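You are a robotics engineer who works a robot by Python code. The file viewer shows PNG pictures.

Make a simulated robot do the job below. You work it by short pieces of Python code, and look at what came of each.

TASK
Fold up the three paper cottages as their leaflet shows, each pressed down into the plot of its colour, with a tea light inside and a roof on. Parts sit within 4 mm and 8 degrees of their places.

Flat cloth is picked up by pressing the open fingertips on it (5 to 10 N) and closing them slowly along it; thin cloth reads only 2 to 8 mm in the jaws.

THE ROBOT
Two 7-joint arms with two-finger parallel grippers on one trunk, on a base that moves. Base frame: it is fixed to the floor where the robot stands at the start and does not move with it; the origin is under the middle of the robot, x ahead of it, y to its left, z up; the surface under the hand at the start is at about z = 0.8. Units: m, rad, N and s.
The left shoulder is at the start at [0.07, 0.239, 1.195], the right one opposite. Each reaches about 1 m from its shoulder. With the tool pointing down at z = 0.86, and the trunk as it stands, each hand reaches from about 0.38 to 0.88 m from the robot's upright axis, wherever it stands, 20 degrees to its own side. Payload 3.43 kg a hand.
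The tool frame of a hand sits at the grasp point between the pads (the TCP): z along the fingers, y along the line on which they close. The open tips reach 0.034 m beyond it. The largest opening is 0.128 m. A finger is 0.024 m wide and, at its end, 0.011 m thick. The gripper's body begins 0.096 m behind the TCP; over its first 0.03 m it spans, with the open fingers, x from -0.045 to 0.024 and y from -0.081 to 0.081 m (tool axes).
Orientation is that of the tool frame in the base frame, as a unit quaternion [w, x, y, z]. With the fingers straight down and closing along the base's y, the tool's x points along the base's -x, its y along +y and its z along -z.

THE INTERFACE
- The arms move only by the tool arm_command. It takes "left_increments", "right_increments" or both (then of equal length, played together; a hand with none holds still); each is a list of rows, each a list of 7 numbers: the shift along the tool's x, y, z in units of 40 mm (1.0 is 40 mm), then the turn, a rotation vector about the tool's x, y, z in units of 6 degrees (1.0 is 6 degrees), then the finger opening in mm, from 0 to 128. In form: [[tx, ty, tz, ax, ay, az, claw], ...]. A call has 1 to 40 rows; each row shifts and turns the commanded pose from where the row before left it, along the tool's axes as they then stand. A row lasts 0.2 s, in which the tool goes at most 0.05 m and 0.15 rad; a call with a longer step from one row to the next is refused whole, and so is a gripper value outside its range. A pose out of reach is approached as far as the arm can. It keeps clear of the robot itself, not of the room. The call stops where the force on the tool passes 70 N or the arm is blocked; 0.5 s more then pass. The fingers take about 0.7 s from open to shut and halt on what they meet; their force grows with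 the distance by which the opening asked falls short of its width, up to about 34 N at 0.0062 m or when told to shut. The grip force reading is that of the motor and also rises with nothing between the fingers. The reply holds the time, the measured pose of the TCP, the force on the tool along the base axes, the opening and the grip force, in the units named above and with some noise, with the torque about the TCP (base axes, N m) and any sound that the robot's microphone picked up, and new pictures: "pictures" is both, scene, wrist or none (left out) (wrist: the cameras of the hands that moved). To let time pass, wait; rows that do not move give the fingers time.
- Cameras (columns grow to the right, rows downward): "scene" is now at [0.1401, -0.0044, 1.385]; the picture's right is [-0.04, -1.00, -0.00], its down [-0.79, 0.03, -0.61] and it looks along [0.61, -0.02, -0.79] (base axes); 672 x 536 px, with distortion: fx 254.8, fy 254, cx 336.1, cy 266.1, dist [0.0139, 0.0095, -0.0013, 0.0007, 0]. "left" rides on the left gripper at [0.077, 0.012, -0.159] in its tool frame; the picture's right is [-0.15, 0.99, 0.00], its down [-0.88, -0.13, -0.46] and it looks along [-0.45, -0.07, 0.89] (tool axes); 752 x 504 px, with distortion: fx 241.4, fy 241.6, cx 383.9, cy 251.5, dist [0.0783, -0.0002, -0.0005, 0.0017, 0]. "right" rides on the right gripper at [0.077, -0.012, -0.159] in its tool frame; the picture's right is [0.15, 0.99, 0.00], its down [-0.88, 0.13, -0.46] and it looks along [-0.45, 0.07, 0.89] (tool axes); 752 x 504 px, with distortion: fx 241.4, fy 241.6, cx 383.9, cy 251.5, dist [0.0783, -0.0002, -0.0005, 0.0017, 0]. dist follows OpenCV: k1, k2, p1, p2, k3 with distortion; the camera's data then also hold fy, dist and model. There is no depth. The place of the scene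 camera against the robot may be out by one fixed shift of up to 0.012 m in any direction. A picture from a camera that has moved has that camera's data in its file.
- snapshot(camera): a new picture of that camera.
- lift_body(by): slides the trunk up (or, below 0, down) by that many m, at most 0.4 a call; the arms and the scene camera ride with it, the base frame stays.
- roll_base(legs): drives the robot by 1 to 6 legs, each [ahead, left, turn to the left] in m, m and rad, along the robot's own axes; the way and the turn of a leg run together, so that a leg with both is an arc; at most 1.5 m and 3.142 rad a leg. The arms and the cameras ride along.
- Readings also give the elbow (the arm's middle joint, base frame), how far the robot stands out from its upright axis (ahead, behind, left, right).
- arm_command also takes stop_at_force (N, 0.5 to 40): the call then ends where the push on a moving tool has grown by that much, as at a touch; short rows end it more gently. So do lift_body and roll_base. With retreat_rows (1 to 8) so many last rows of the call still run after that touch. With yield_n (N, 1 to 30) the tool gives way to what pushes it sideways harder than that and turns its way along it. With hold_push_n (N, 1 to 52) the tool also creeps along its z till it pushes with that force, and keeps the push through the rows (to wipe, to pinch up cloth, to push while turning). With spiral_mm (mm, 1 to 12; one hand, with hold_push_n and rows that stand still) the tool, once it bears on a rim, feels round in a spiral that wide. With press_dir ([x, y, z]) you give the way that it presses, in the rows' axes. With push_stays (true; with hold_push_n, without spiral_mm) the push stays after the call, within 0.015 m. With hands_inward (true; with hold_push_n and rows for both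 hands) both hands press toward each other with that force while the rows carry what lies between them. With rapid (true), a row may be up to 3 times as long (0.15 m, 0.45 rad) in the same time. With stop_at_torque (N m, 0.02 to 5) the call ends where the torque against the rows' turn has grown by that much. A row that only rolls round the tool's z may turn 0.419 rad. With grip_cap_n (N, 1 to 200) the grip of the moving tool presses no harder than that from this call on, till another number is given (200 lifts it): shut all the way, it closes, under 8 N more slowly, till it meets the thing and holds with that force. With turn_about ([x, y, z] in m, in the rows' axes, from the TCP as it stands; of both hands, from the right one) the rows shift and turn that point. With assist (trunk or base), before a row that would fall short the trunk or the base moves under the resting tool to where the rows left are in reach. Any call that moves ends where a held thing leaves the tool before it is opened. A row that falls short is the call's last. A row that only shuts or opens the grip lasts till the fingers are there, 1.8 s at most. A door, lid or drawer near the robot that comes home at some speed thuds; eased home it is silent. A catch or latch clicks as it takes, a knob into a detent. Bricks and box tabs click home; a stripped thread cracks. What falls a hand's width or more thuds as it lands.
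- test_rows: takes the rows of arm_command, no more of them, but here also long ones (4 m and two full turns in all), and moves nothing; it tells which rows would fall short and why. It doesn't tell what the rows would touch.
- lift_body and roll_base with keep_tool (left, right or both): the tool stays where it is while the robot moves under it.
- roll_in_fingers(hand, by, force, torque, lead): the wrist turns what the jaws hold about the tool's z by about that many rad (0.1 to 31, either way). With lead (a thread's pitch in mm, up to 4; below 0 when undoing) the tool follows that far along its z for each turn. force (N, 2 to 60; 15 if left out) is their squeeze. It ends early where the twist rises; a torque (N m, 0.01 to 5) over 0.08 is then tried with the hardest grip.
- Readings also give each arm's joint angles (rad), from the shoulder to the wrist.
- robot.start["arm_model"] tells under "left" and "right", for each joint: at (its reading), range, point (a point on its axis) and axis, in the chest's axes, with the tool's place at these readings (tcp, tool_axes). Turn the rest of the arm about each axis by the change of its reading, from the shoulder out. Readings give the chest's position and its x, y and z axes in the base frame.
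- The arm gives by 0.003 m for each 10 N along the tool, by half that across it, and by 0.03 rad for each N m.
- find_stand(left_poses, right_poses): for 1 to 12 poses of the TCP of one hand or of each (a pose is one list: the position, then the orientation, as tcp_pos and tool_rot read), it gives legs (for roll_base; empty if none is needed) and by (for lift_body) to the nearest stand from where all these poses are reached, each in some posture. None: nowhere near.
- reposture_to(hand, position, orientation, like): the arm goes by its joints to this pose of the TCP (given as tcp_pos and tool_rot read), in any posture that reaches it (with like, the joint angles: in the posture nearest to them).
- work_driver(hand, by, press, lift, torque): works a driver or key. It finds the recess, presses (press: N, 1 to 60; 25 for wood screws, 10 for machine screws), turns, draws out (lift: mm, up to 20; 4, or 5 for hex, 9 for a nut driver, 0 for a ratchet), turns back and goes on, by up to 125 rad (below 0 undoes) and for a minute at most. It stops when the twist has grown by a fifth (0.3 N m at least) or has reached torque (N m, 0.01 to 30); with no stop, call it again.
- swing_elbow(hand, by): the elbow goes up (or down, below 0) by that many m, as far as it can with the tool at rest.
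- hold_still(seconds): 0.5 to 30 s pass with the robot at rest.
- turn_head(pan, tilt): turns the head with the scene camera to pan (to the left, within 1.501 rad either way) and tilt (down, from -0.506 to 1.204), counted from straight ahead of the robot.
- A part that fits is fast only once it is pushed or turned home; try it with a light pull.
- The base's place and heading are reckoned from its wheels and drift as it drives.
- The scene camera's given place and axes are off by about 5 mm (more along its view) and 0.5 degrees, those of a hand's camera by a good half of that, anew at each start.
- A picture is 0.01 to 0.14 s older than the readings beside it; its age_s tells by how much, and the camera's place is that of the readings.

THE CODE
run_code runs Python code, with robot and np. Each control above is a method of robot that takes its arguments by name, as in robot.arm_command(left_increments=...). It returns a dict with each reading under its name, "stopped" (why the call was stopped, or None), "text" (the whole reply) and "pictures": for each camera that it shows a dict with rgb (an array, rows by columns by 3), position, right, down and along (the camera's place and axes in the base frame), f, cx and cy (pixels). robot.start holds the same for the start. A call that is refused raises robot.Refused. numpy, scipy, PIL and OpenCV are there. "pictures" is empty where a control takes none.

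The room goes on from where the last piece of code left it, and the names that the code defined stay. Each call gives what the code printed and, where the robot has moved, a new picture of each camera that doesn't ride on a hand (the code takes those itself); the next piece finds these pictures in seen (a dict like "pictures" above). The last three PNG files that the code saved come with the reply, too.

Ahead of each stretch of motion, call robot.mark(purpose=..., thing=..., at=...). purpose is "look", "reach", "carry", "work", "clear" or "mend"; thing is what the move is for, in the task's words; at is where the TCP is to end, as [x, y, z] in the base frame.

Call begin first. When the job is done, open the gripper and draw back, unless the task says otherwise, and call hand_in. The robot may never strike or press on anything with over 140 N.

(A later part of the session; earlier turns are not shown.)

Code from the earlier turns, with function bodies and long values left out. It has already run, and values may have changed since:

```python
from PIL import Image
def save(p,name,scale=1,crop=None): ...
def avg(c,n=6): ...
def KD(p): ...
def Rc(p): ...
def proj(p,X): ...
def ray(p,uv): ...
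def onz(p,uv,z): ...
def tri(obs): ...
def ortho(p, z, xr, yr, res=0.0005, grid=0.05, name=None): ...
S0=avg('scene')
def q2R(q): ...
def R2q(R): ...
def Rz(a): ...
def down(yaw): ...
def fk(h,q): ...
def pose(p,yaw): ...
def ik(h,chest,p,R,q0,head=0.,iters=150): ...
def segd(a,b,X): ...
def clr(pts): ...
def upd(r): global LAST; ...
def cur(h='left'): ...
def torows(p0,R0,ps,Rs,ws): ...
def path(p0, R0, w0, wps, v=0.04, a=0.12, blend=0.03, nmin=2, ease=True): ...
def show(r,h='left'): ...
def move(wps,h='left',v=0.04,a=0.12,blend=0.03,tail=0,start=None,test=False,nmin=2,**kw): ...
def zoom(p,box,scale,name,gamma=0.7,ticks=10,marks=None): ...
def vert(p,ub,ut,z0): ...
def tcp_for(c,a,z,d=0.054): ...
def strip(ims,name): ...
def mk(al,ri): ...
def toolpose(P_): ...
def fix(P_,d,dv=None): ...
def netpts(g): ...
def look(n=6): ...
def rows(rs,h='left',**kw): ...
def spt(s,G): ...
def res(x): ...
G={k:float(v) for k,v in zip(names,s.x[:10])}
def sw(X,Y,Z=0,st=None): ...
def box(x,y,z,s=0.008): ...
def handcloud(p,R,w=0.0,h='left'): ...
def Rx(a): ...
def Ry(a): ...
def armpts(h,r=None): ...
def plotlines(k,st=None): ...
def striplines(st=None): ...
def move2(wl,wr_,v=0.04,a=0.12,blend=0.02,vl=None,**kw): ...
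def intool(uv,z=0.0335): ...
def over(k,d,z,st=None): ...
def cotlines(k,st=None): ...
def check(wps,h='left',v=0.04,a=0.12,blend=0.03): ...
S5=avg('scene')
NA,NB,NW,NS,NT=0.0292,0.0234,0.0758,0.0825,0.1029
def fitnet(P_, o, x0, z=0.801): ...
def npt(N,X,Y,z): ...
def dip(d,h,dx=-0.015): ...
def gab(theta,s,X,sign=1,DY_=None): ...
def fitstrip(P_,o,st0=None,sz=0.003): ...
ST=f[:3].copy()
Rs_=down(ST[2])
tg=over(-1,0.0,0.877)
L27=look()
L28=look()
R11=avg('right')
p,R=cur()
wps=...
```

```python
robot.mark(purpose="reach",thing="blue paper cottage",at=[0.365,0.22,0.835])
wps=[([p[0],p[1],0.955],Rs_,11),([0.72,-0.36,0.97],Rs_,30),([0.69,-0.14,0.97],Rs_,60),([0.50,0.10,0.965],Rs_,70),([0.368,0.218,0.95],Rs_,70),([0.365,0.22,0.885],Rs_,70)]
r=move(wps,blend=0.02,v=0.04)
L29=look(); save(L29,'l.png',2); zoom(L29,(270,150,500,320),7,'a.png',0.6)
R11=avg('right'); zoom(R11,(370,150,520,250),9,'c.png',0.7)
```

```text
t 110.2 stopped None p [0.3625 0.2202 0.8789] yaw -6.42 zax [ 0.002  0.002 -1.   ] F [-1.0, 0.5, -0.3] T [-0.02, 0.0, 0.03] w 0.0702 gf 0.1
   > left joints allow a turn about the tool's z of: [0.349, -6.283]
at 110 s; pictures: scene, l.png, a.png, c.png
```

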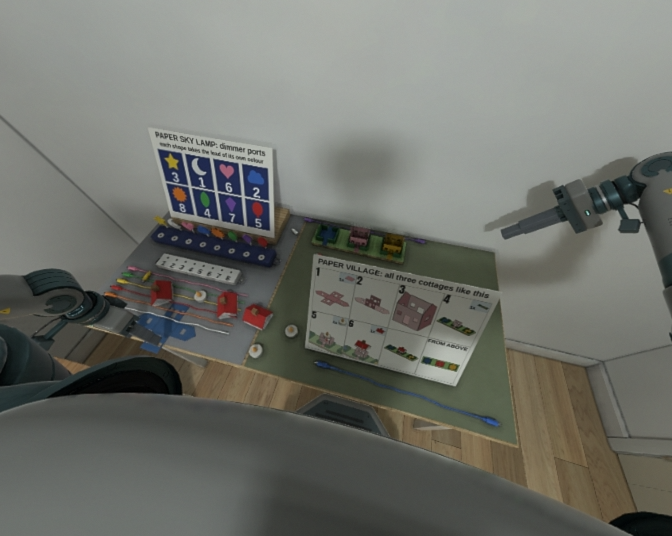

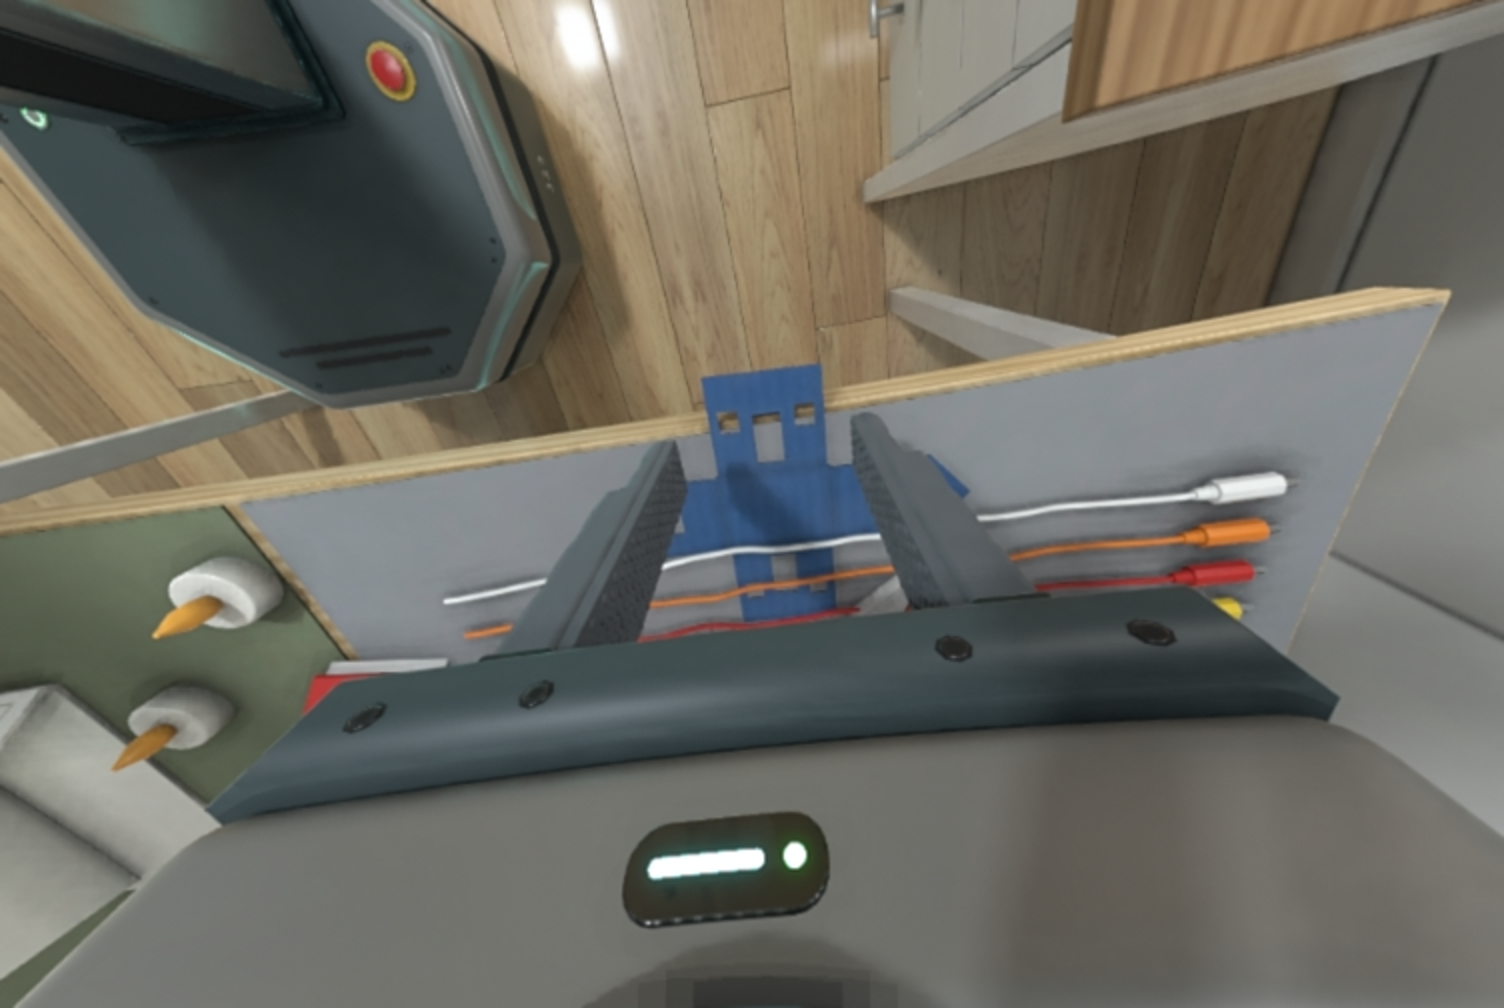

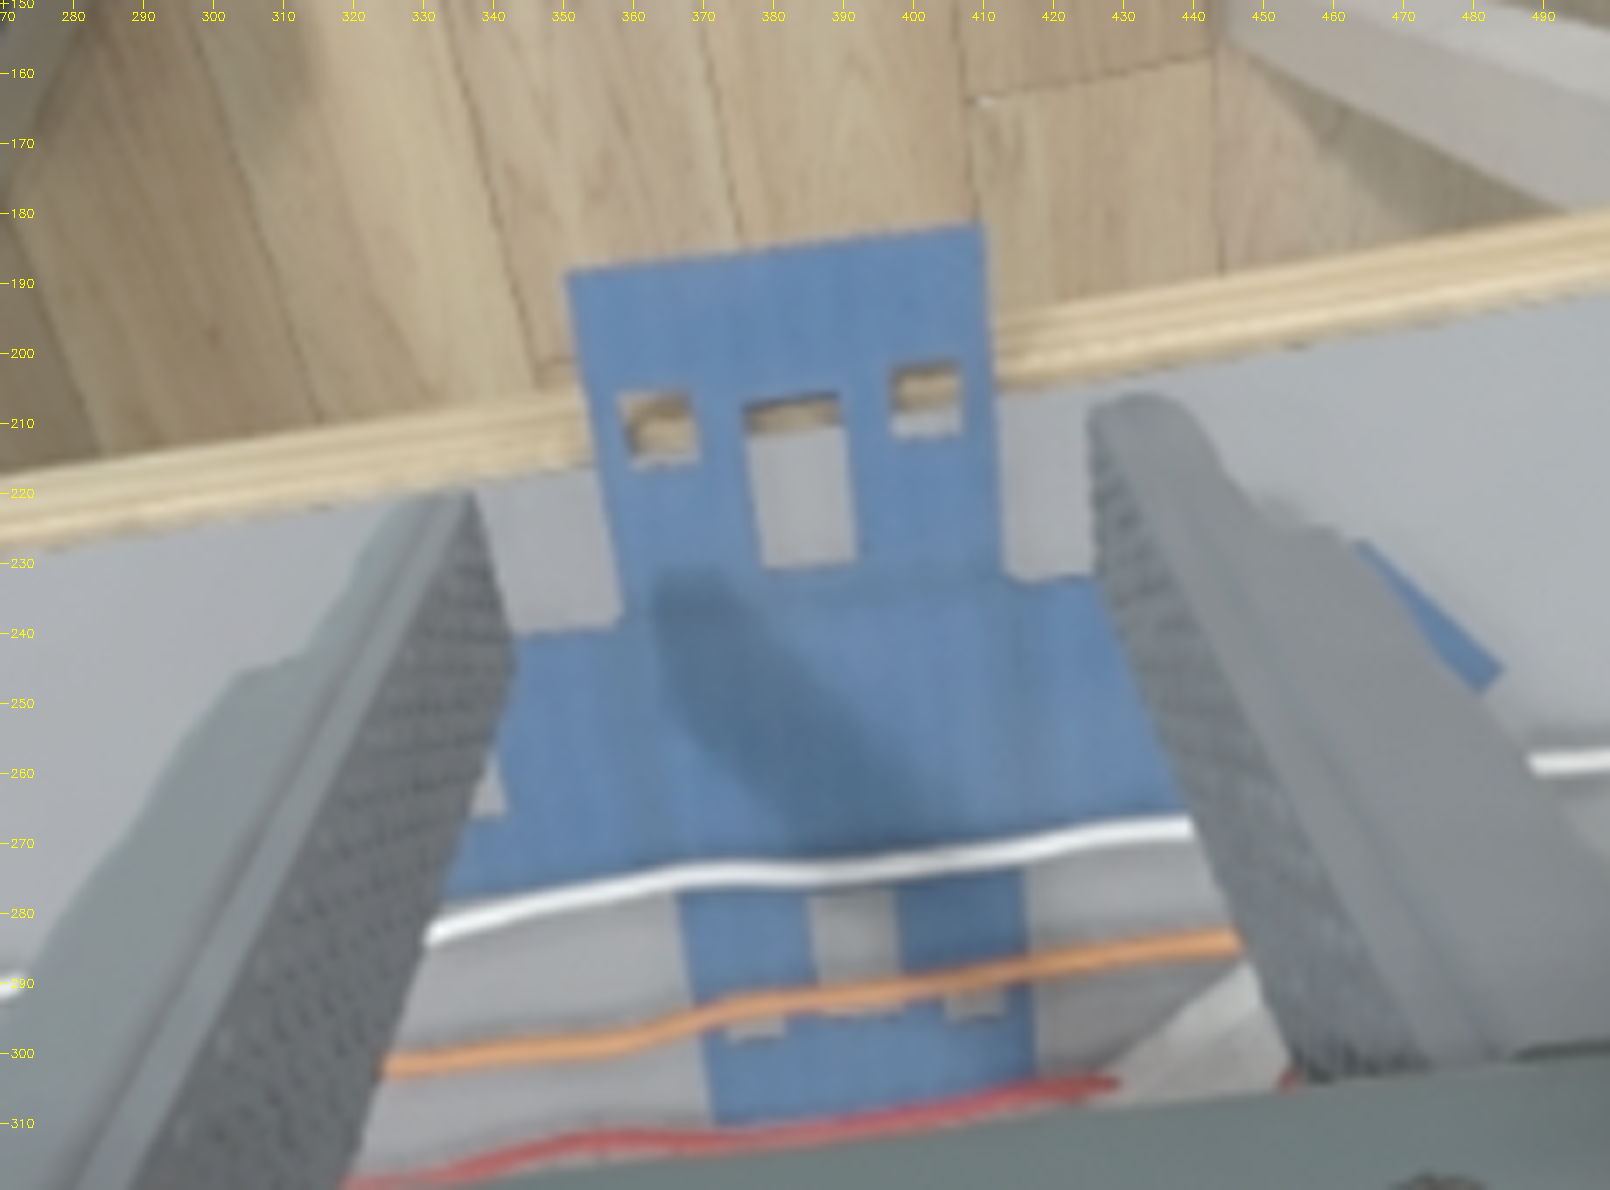

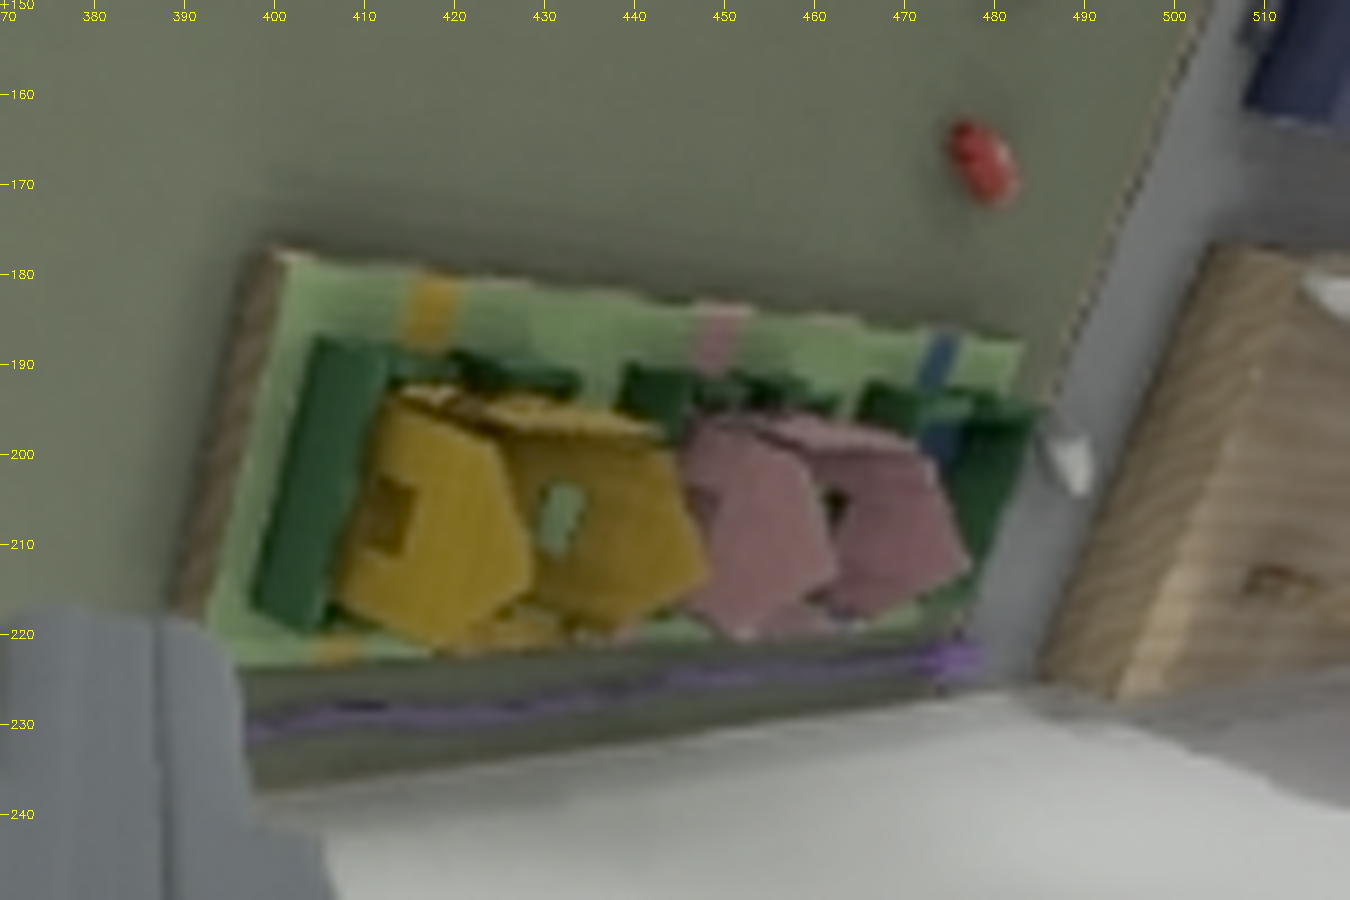

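```python
NBl=fitnet(L29,{(-NW,-NA):(350.2,188.3),(-NW,NA):(410,181),(-NB,-NA):(358.5,238.7),(-NB,NA):(413.5,232.3),(0,NT):(484.5,245)},[0.415,0.215,-6])
E=onz(L29,[[330,217],[430,201.5],[385,273.5]],0.8); print(E,(E-[NBl[0],NBl[1],0.8])@Rz(NBl[2]))
g=npt(NBl,-0.051,0,0.840); print(g); Rb=down(NBl[2])
r=move([(g+[0,0,0.012],Rb,70),(g,Rb,70)],v=0.012,blend=0.005,tail=1)
L30=look(); print(cur()[0],cur()[1][:,2]); zoom(L30,(300,160,470,290),8,'a.png',0.7)
```

```text
net [ 0.4141  0.2143 -8.1293] cost 1.5 10
[[0.3574 0.168  0.8   ]
 [0.3675 0.2686 0.8   ]
 [0.4371 0.2048 0.8   ]] [[-0.0497 -0.0539  0.    ]
 [-0.0539  0.0471  0.    ]
 [ 0.024  -0.0062  0.    ]]
[0.3637 0.2216 0.84  ]
t 111.8 stopped None p [0.3623 0.2226 0.8397] yaw -8.15 zax [-0.002  0.    -1.   ] F [0.5, -0.7, 0.7] T [0.01, 0.01, 0.01] w 0.0702 gf 0.0
   > left joints allow a turn about the tool's z of: [0.349, -5.585]
[0.3628 0.2217 0.8398] [-0.001   0.0003 -1.    ]
at 112 s; pictures: scene, a.png
```

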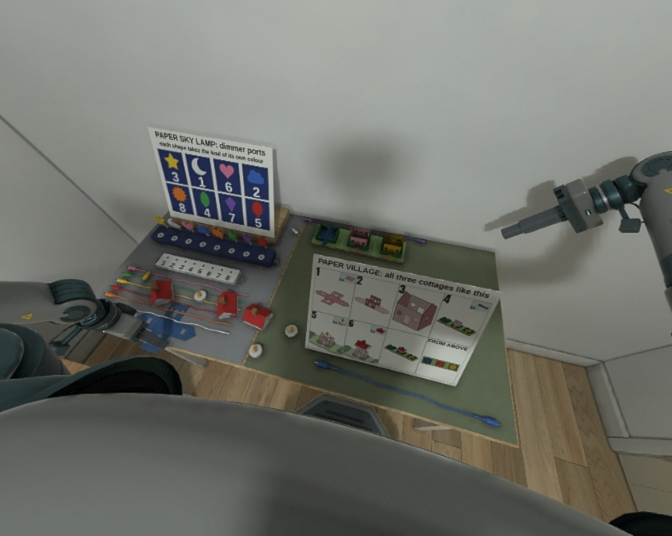

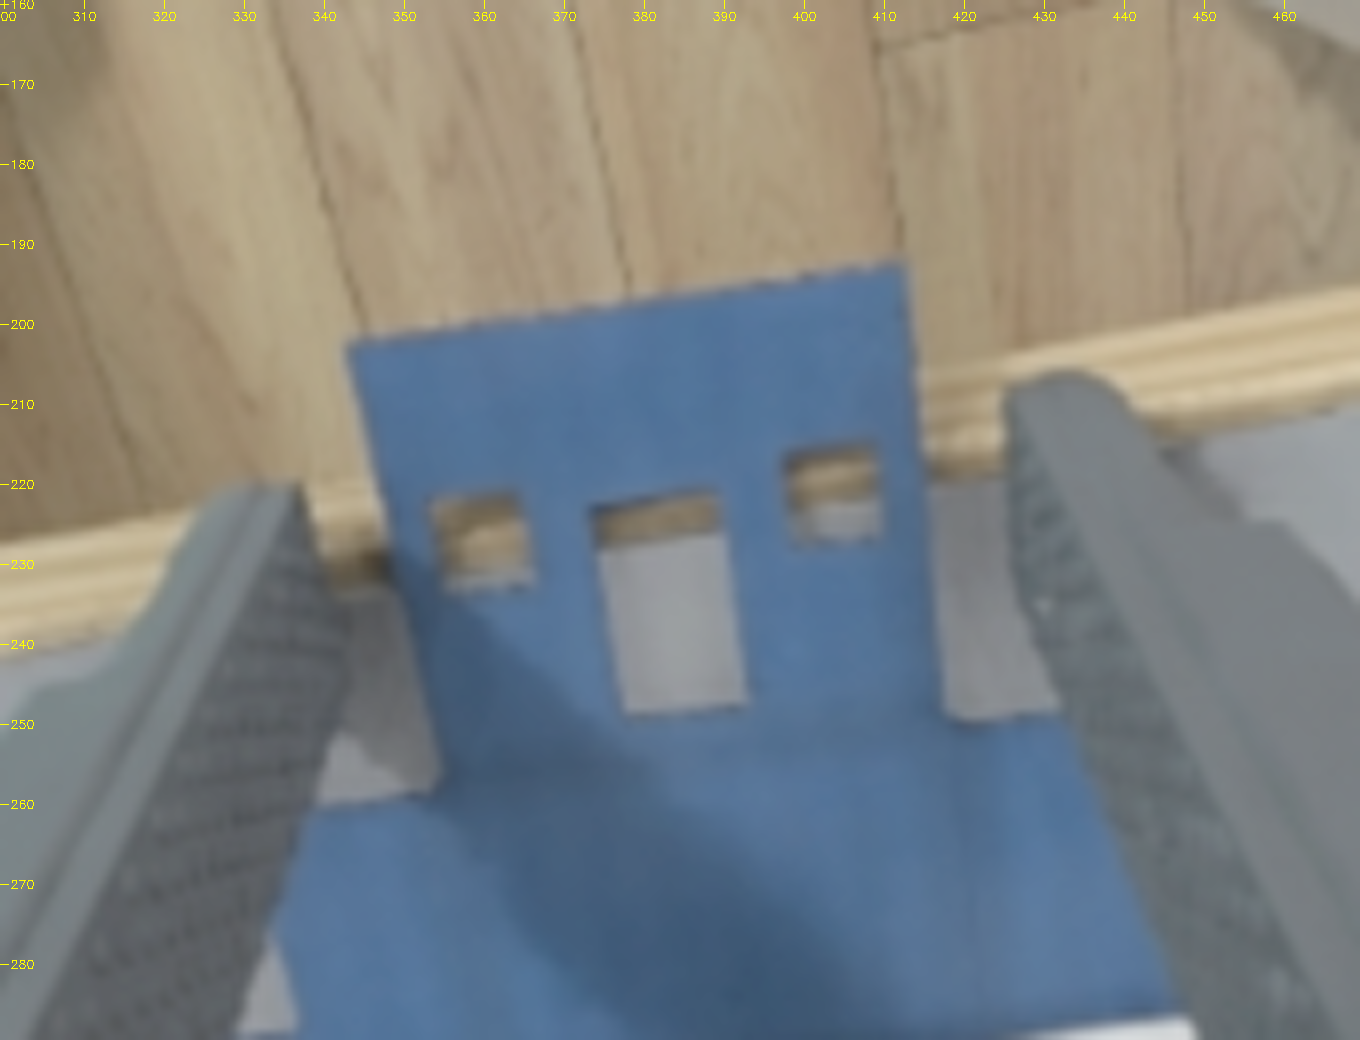

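```python
p,R=cur()
dz=(p[2]-0.8335)/0.04
r=rows([[0,-0.0012/0.04,dz*0.5,0,0,0,67],[0,0,dz*0.3,0,0,0,64],[0,0,dz*0.2,0,0,0,64],[0,0,0,0,0,0,64],[0,0,0,0,0,0,64]])
for _ in range(3):
    if r['left_ft_force'][2]>1.6: break
    r=rows([[0,0,0.001/0.04,0,0,0,64],[0,0,0,0,0,0,64],[0,0,0,0,0,0,64]])
r=rows([[0,0,0,0,0,0,45],[0,0,0,0,0,0,45]],grip_cap_n=12)
L31=look(); zoom(L31,(300,160,470,290),8,'a.png',0.7)
```

```text
t 112.9 stopped None p [0.3632 0.2202 0.8337] yaw -8.15 zax [-0.002  0.    -1.   ] F [-0.1, -0.5, 0.4] T [0.01, -0.01, -0.01] w 0.064 gf 0.1
   > left joints allow a turn about the tool's z of: [0.349, -5.585]
t 113.6 stopped None p [0.3639 0.2189 0.8345] yaw -8.15 zax [-0.002  0.    -1.   ] F [-0.8, 0.2, 1.3] T [0.08, -0.05, 0.02] w 0.064 gf 0.0
   > left joints allow a turn about the tool's z of: [0.349, -5.585]
t 114.3 stopped None p [0.3639 0.2188 0.8345] yaw -8.15 zax [-0.002  0.    -1.   ] F [-1.0, 0.6, 6.2] T [-0.02, -0.06, -0.01] w 0.064 gf 0.2
   > left joints allow a turn about the tool's z of: [0.349, -5.585]
t 115.6 stopped None p [0.3639 0.2185 0.8345] yaw -8.02 zax [-0.002  0.    -1.   ] F [-0.8, -0.7, 7.0] T [-0.01, -0.01, 0.01] w 0.0569 gf 10.3
   > left joints allow a turn about the tool's z of: [0.349, -5.585]
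at 116 s; pictures: scene, a.png
```

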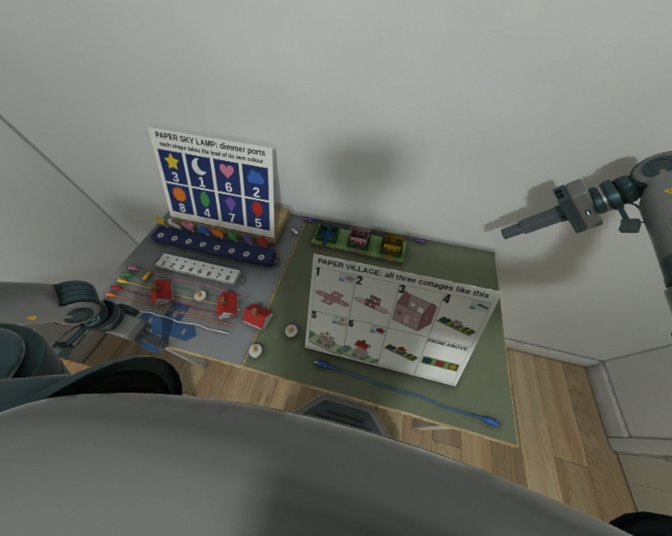

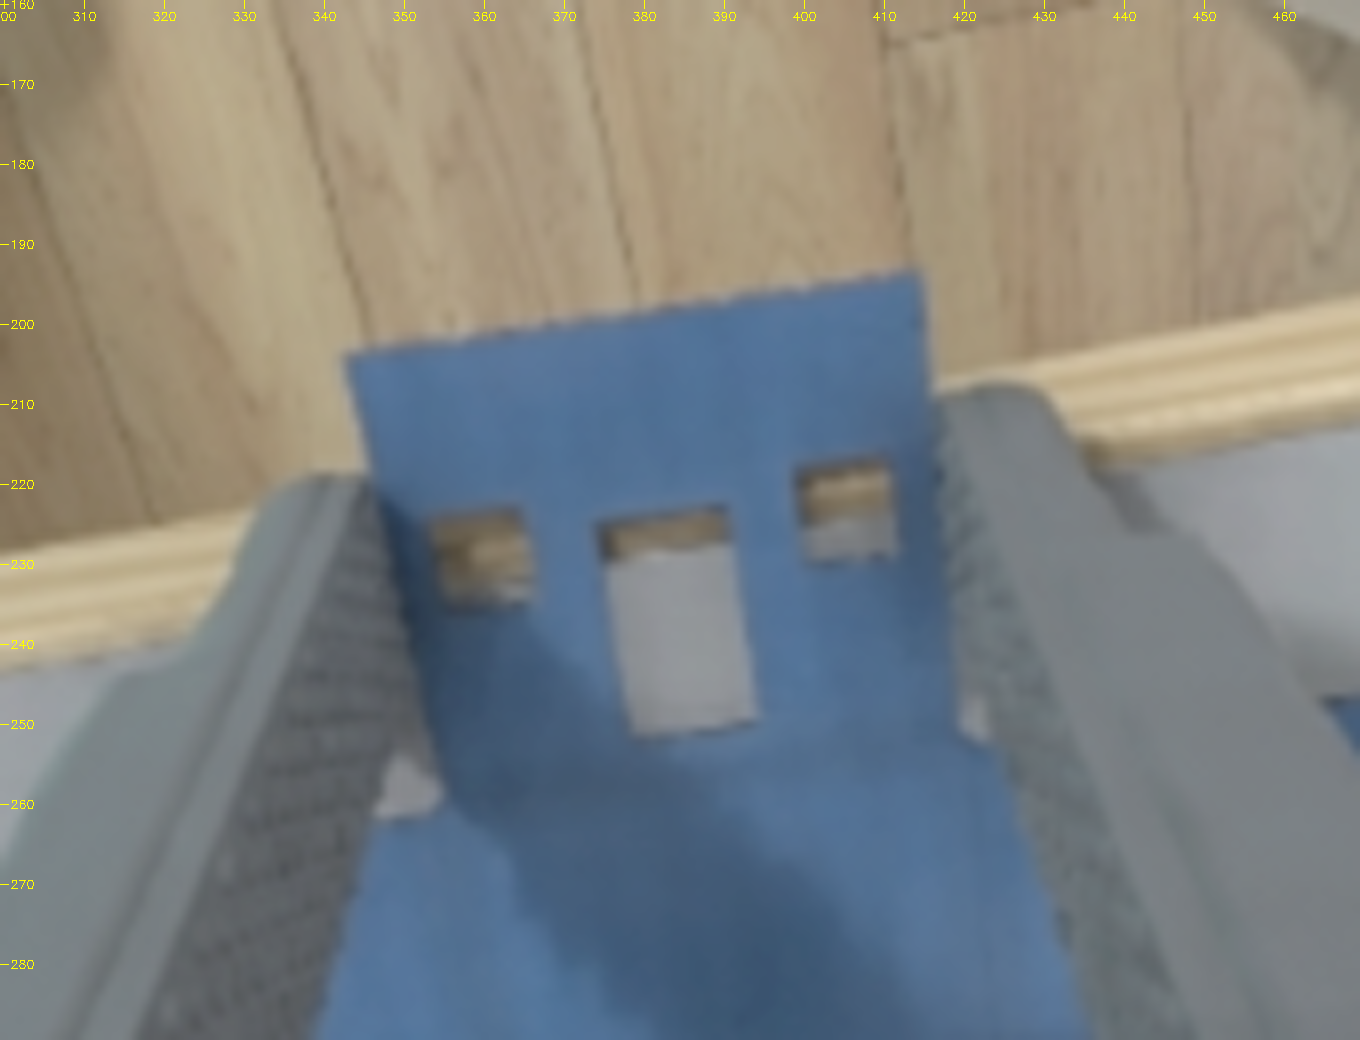

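```python
p,R=cur(); eb=Rz(NBl[2])@[1,0,0]
robot.mark(purpose="carry",thing="blue paper cottage",at=[float(v) for v in p-0.062*eb])
wps=[(p+[0,0,0.0024]-0.001*eb,R,45),(p+[0,0,0.0028]-0.062*eb,R,45)]
move(wps,v=0.008,blend=0.002,test=True)
r=move(wps,v=0.008,blend=0.002)
L32=look(); save(L32,'l.png',2)
S6=avg('scene',3); a=ortho(S5,0.801,(0.25,0.62),(-0.1,0.48),0.0008,0.05); b=ortho(S6,0.801,(0.25,0.62),(-0.1,0.48),0.0008,0.05)
Image.fromarray(np.hstack([a,b])).save('a.png')
```

```text
10 every row is in reach
t 118.1 stopped None p [0.3016 0.2288 0.8359] yaw -8.02 zax [-0.002  0.    -1.   ] F [0.7, 0.2, 0.3] T [-0.01, 0.04, 0.01] w 0.0569 gf 10.4
   > left joints allow a turn about the tool's z of: [0.524, -5.76]
at 118 s; pictures: scene, l.png, a.png
```

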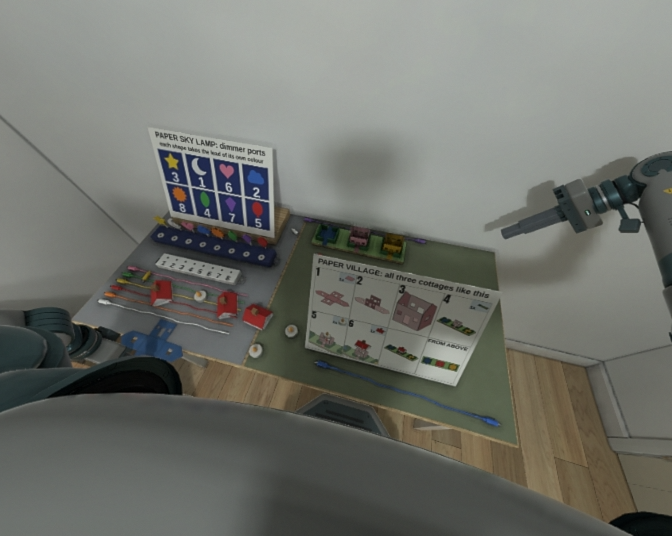

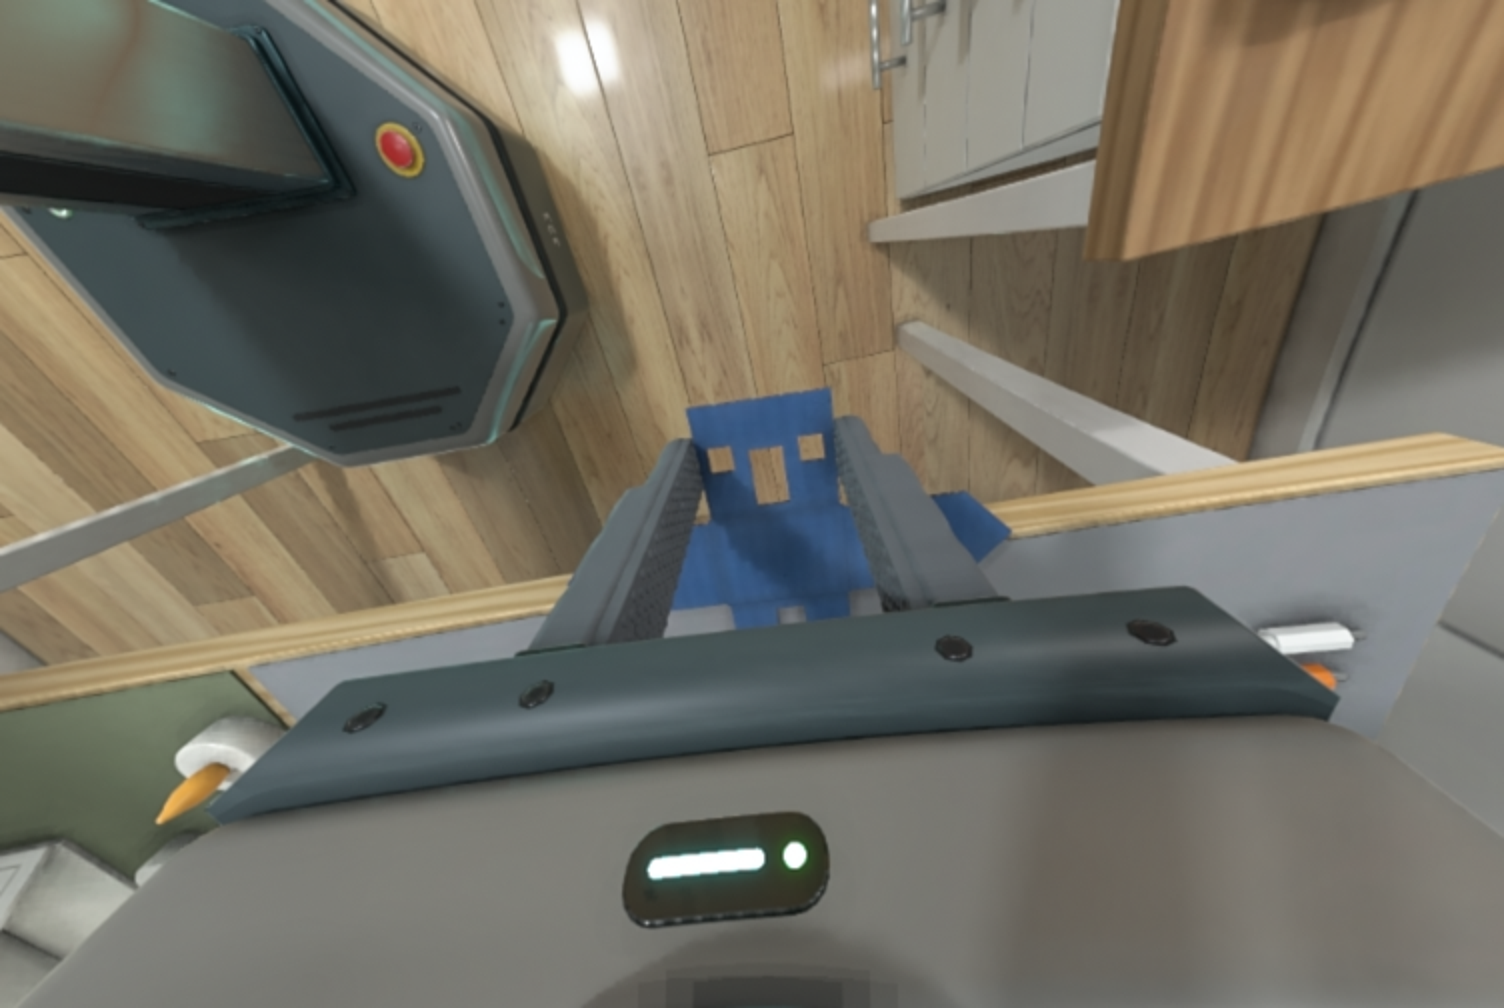

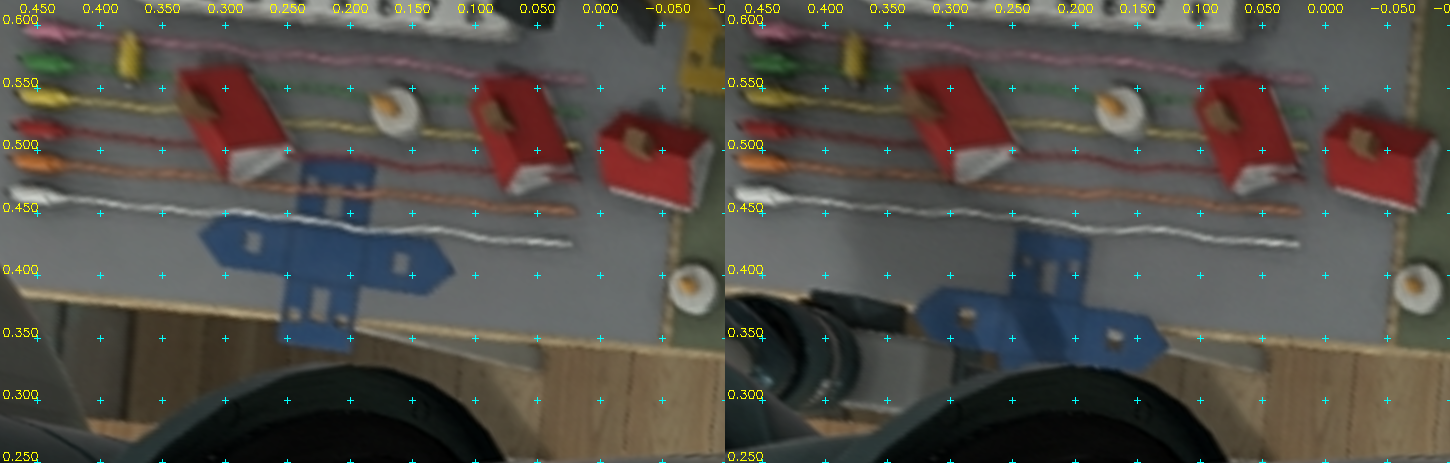

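```python
X=intool([[342.3,203.6],[415,193.2],[355,260.5],[420,252]]); print(X)
DY=0.0515
Ra=down(ST[2]+90)
def anv(d,h):
    p=sw(-(G['ox']+NA+d),0.060,0); p[2]=G['zs']+G['H']-h+0.034; return p
p,R=cur()
wps=[(p+[-0.002,0,0.05],R,45),([0.32,0.21,0.955],R,45),([0.56,-0.025,0.965],down(20),45),([0.69,-0.165,0.96],down(58),45),([0.728,-0.252,0.935],Ra,45),(anv(0.032,-0.012),Ra,45)]
check(wps+[(anv(0.032,0.01),Ra,45),(anv(0.002,0.0165),Ra,45)],blend=0.025)
```

```text
[[ 0.0245 -0.0287  0.0335]
 [ 0.0243  0.0291  0.0335]
 [-0.0278 -0.0291  0.0335]
 [-0.0277  0.0292  0.0335]]
min clearance: leaflet, poster, wall, other hand, arm axis-leaflet, arm axis-poster [0.055 0.172 0.064 0.345 0.145 0.25 ] ik err 0.0001 q [ 1.11  0.38 -1.53  1.21 -1.93  1.3  -0.73]
26 every row is in reach
at 118 s; pictures: scene
```

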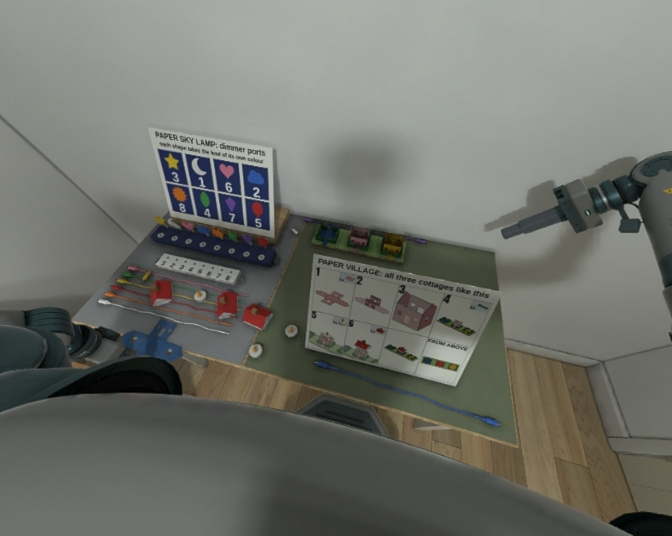

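```python
robot.mark(purpose="carry",thing="blue paper cottage",at=[float(v) for v in anv(0.032,-0.012)])
r=move(wps,v=0.035,a=0.11,blend=0.025,tail=1)
L33=look(); print(cur()[0],anv(0.032,-0.012)); save(L33,'l.png',2); zoom(L33,(100,40,420,340),4,'a.png',0.6,marks=striplines())
R12=avg('right'); zoom(R12,(380,110,540,250),8,'c.png',0.7)
```

```text
t 124.8 stopped None p [ 0.7379 -0.259   0.8807] yaw 83.68 zax [ 0.003 -0.    -1.   ] F [-0.4, -0.2, 0.0] T [-0.01, -0.03, -0.02] w 0.0569 gf 9.8
   > left joints allow a turn about the tool's z of: [2.443, -4.189]
[ 0.7395 -0.2579  0.8814] [ 0.7382 -0.2578  0.8784]
at 125 s; pictures: scene, l.png, a.png, c.png
```

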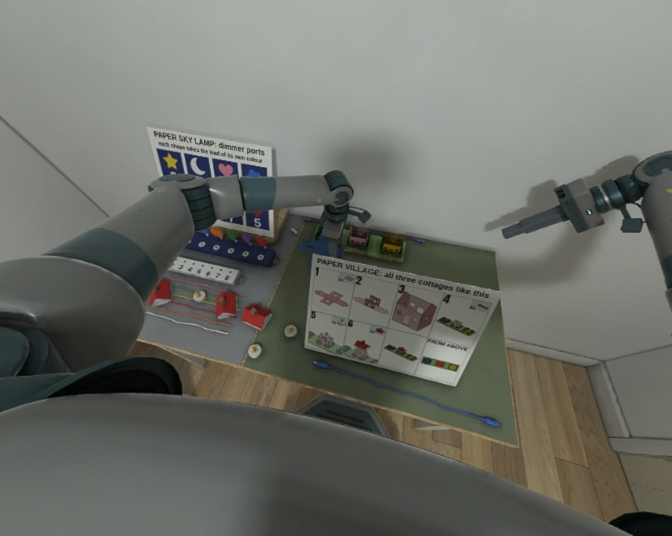

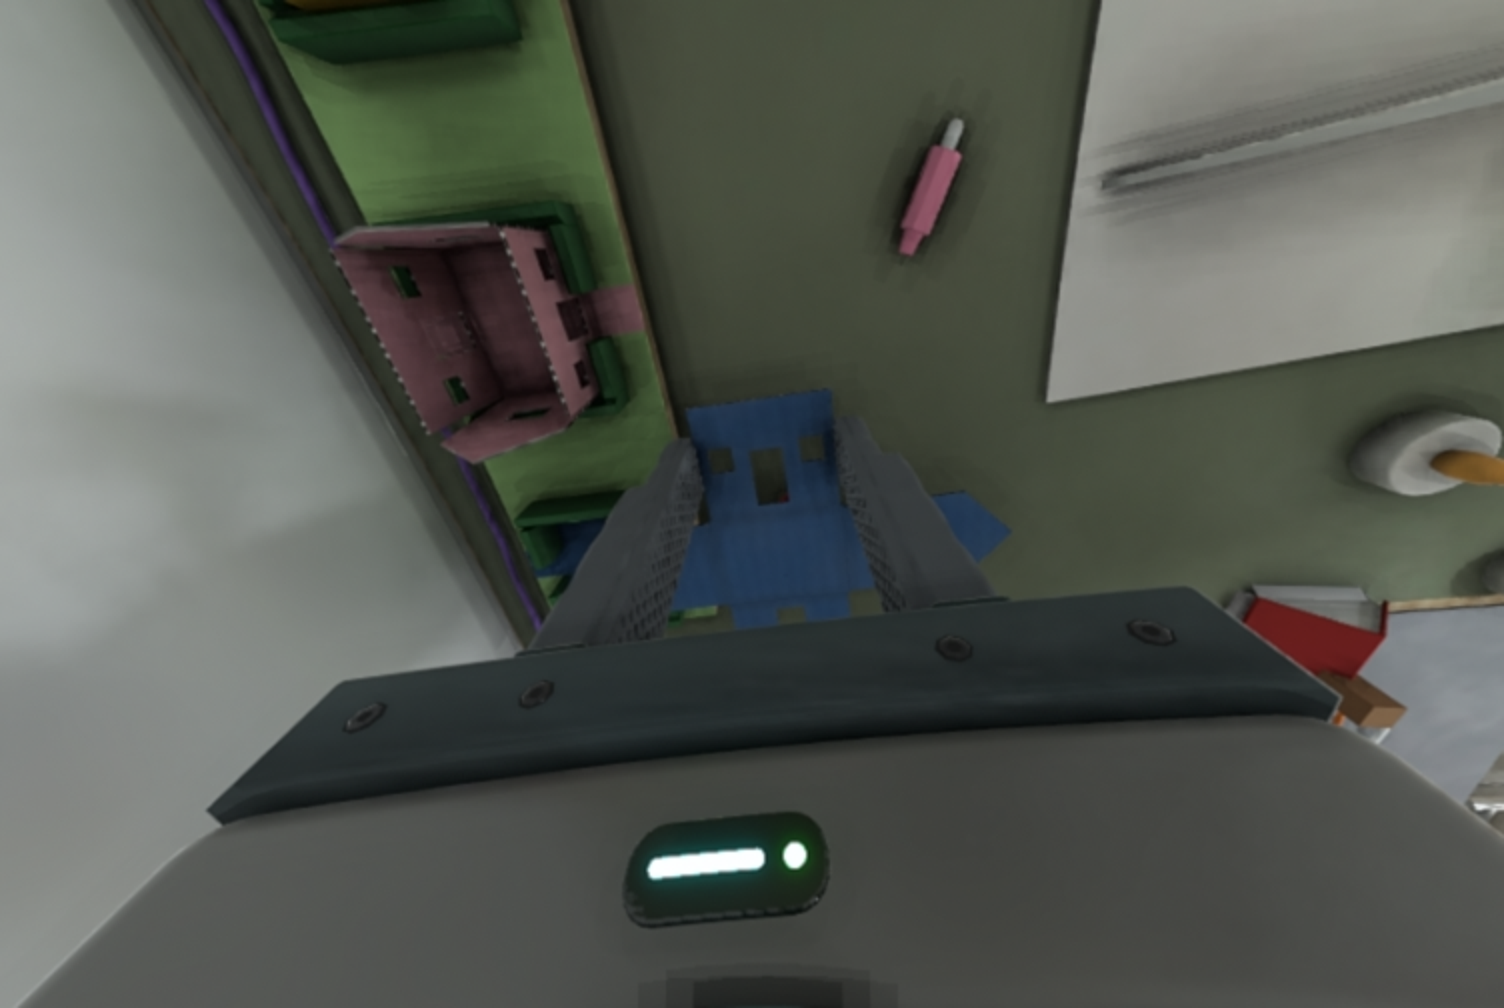

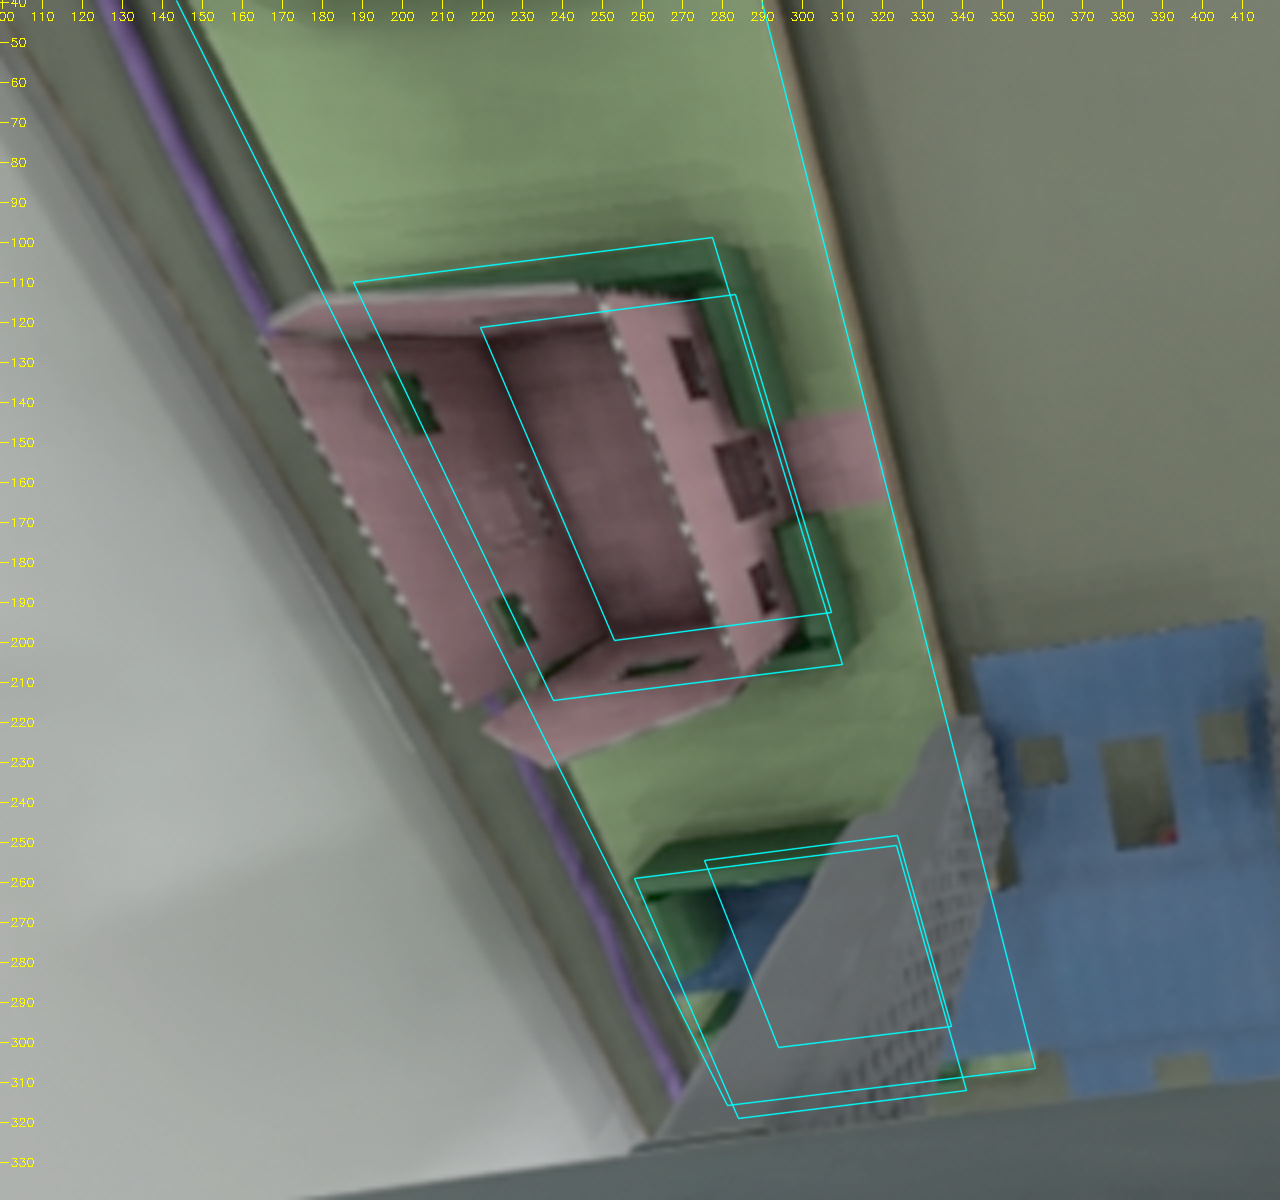

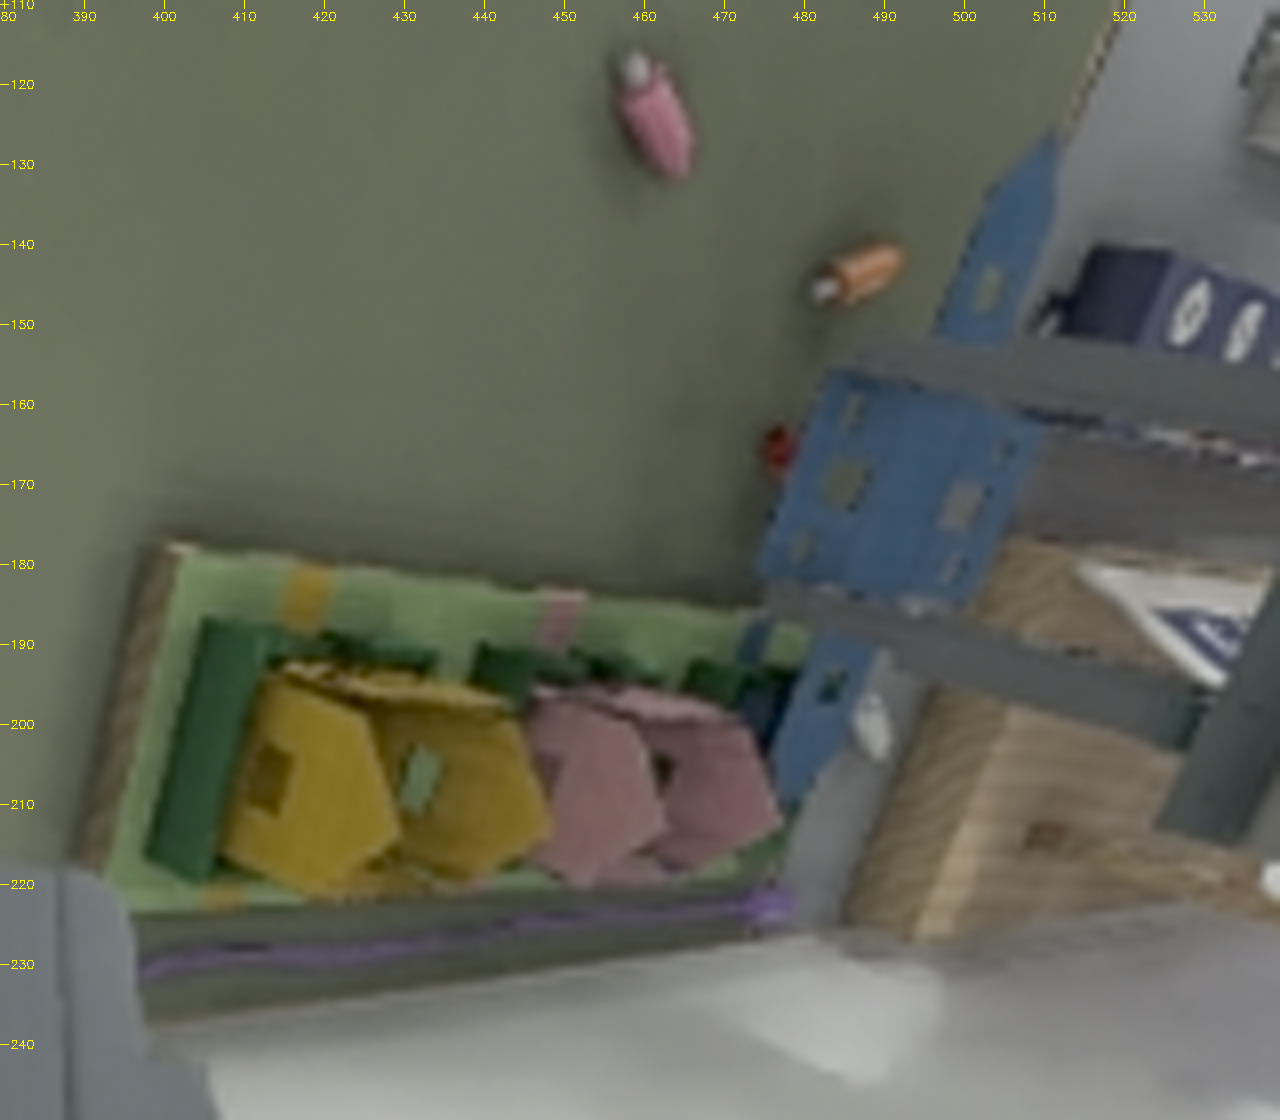

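```python
zoom(L33,(120,0,340,220),6,'a.png',0.55)
zoom(L33,(240,225,375,325),10,'b.png',0.55)
```

```text
at 125 s; pictures: a.png, b.png
```

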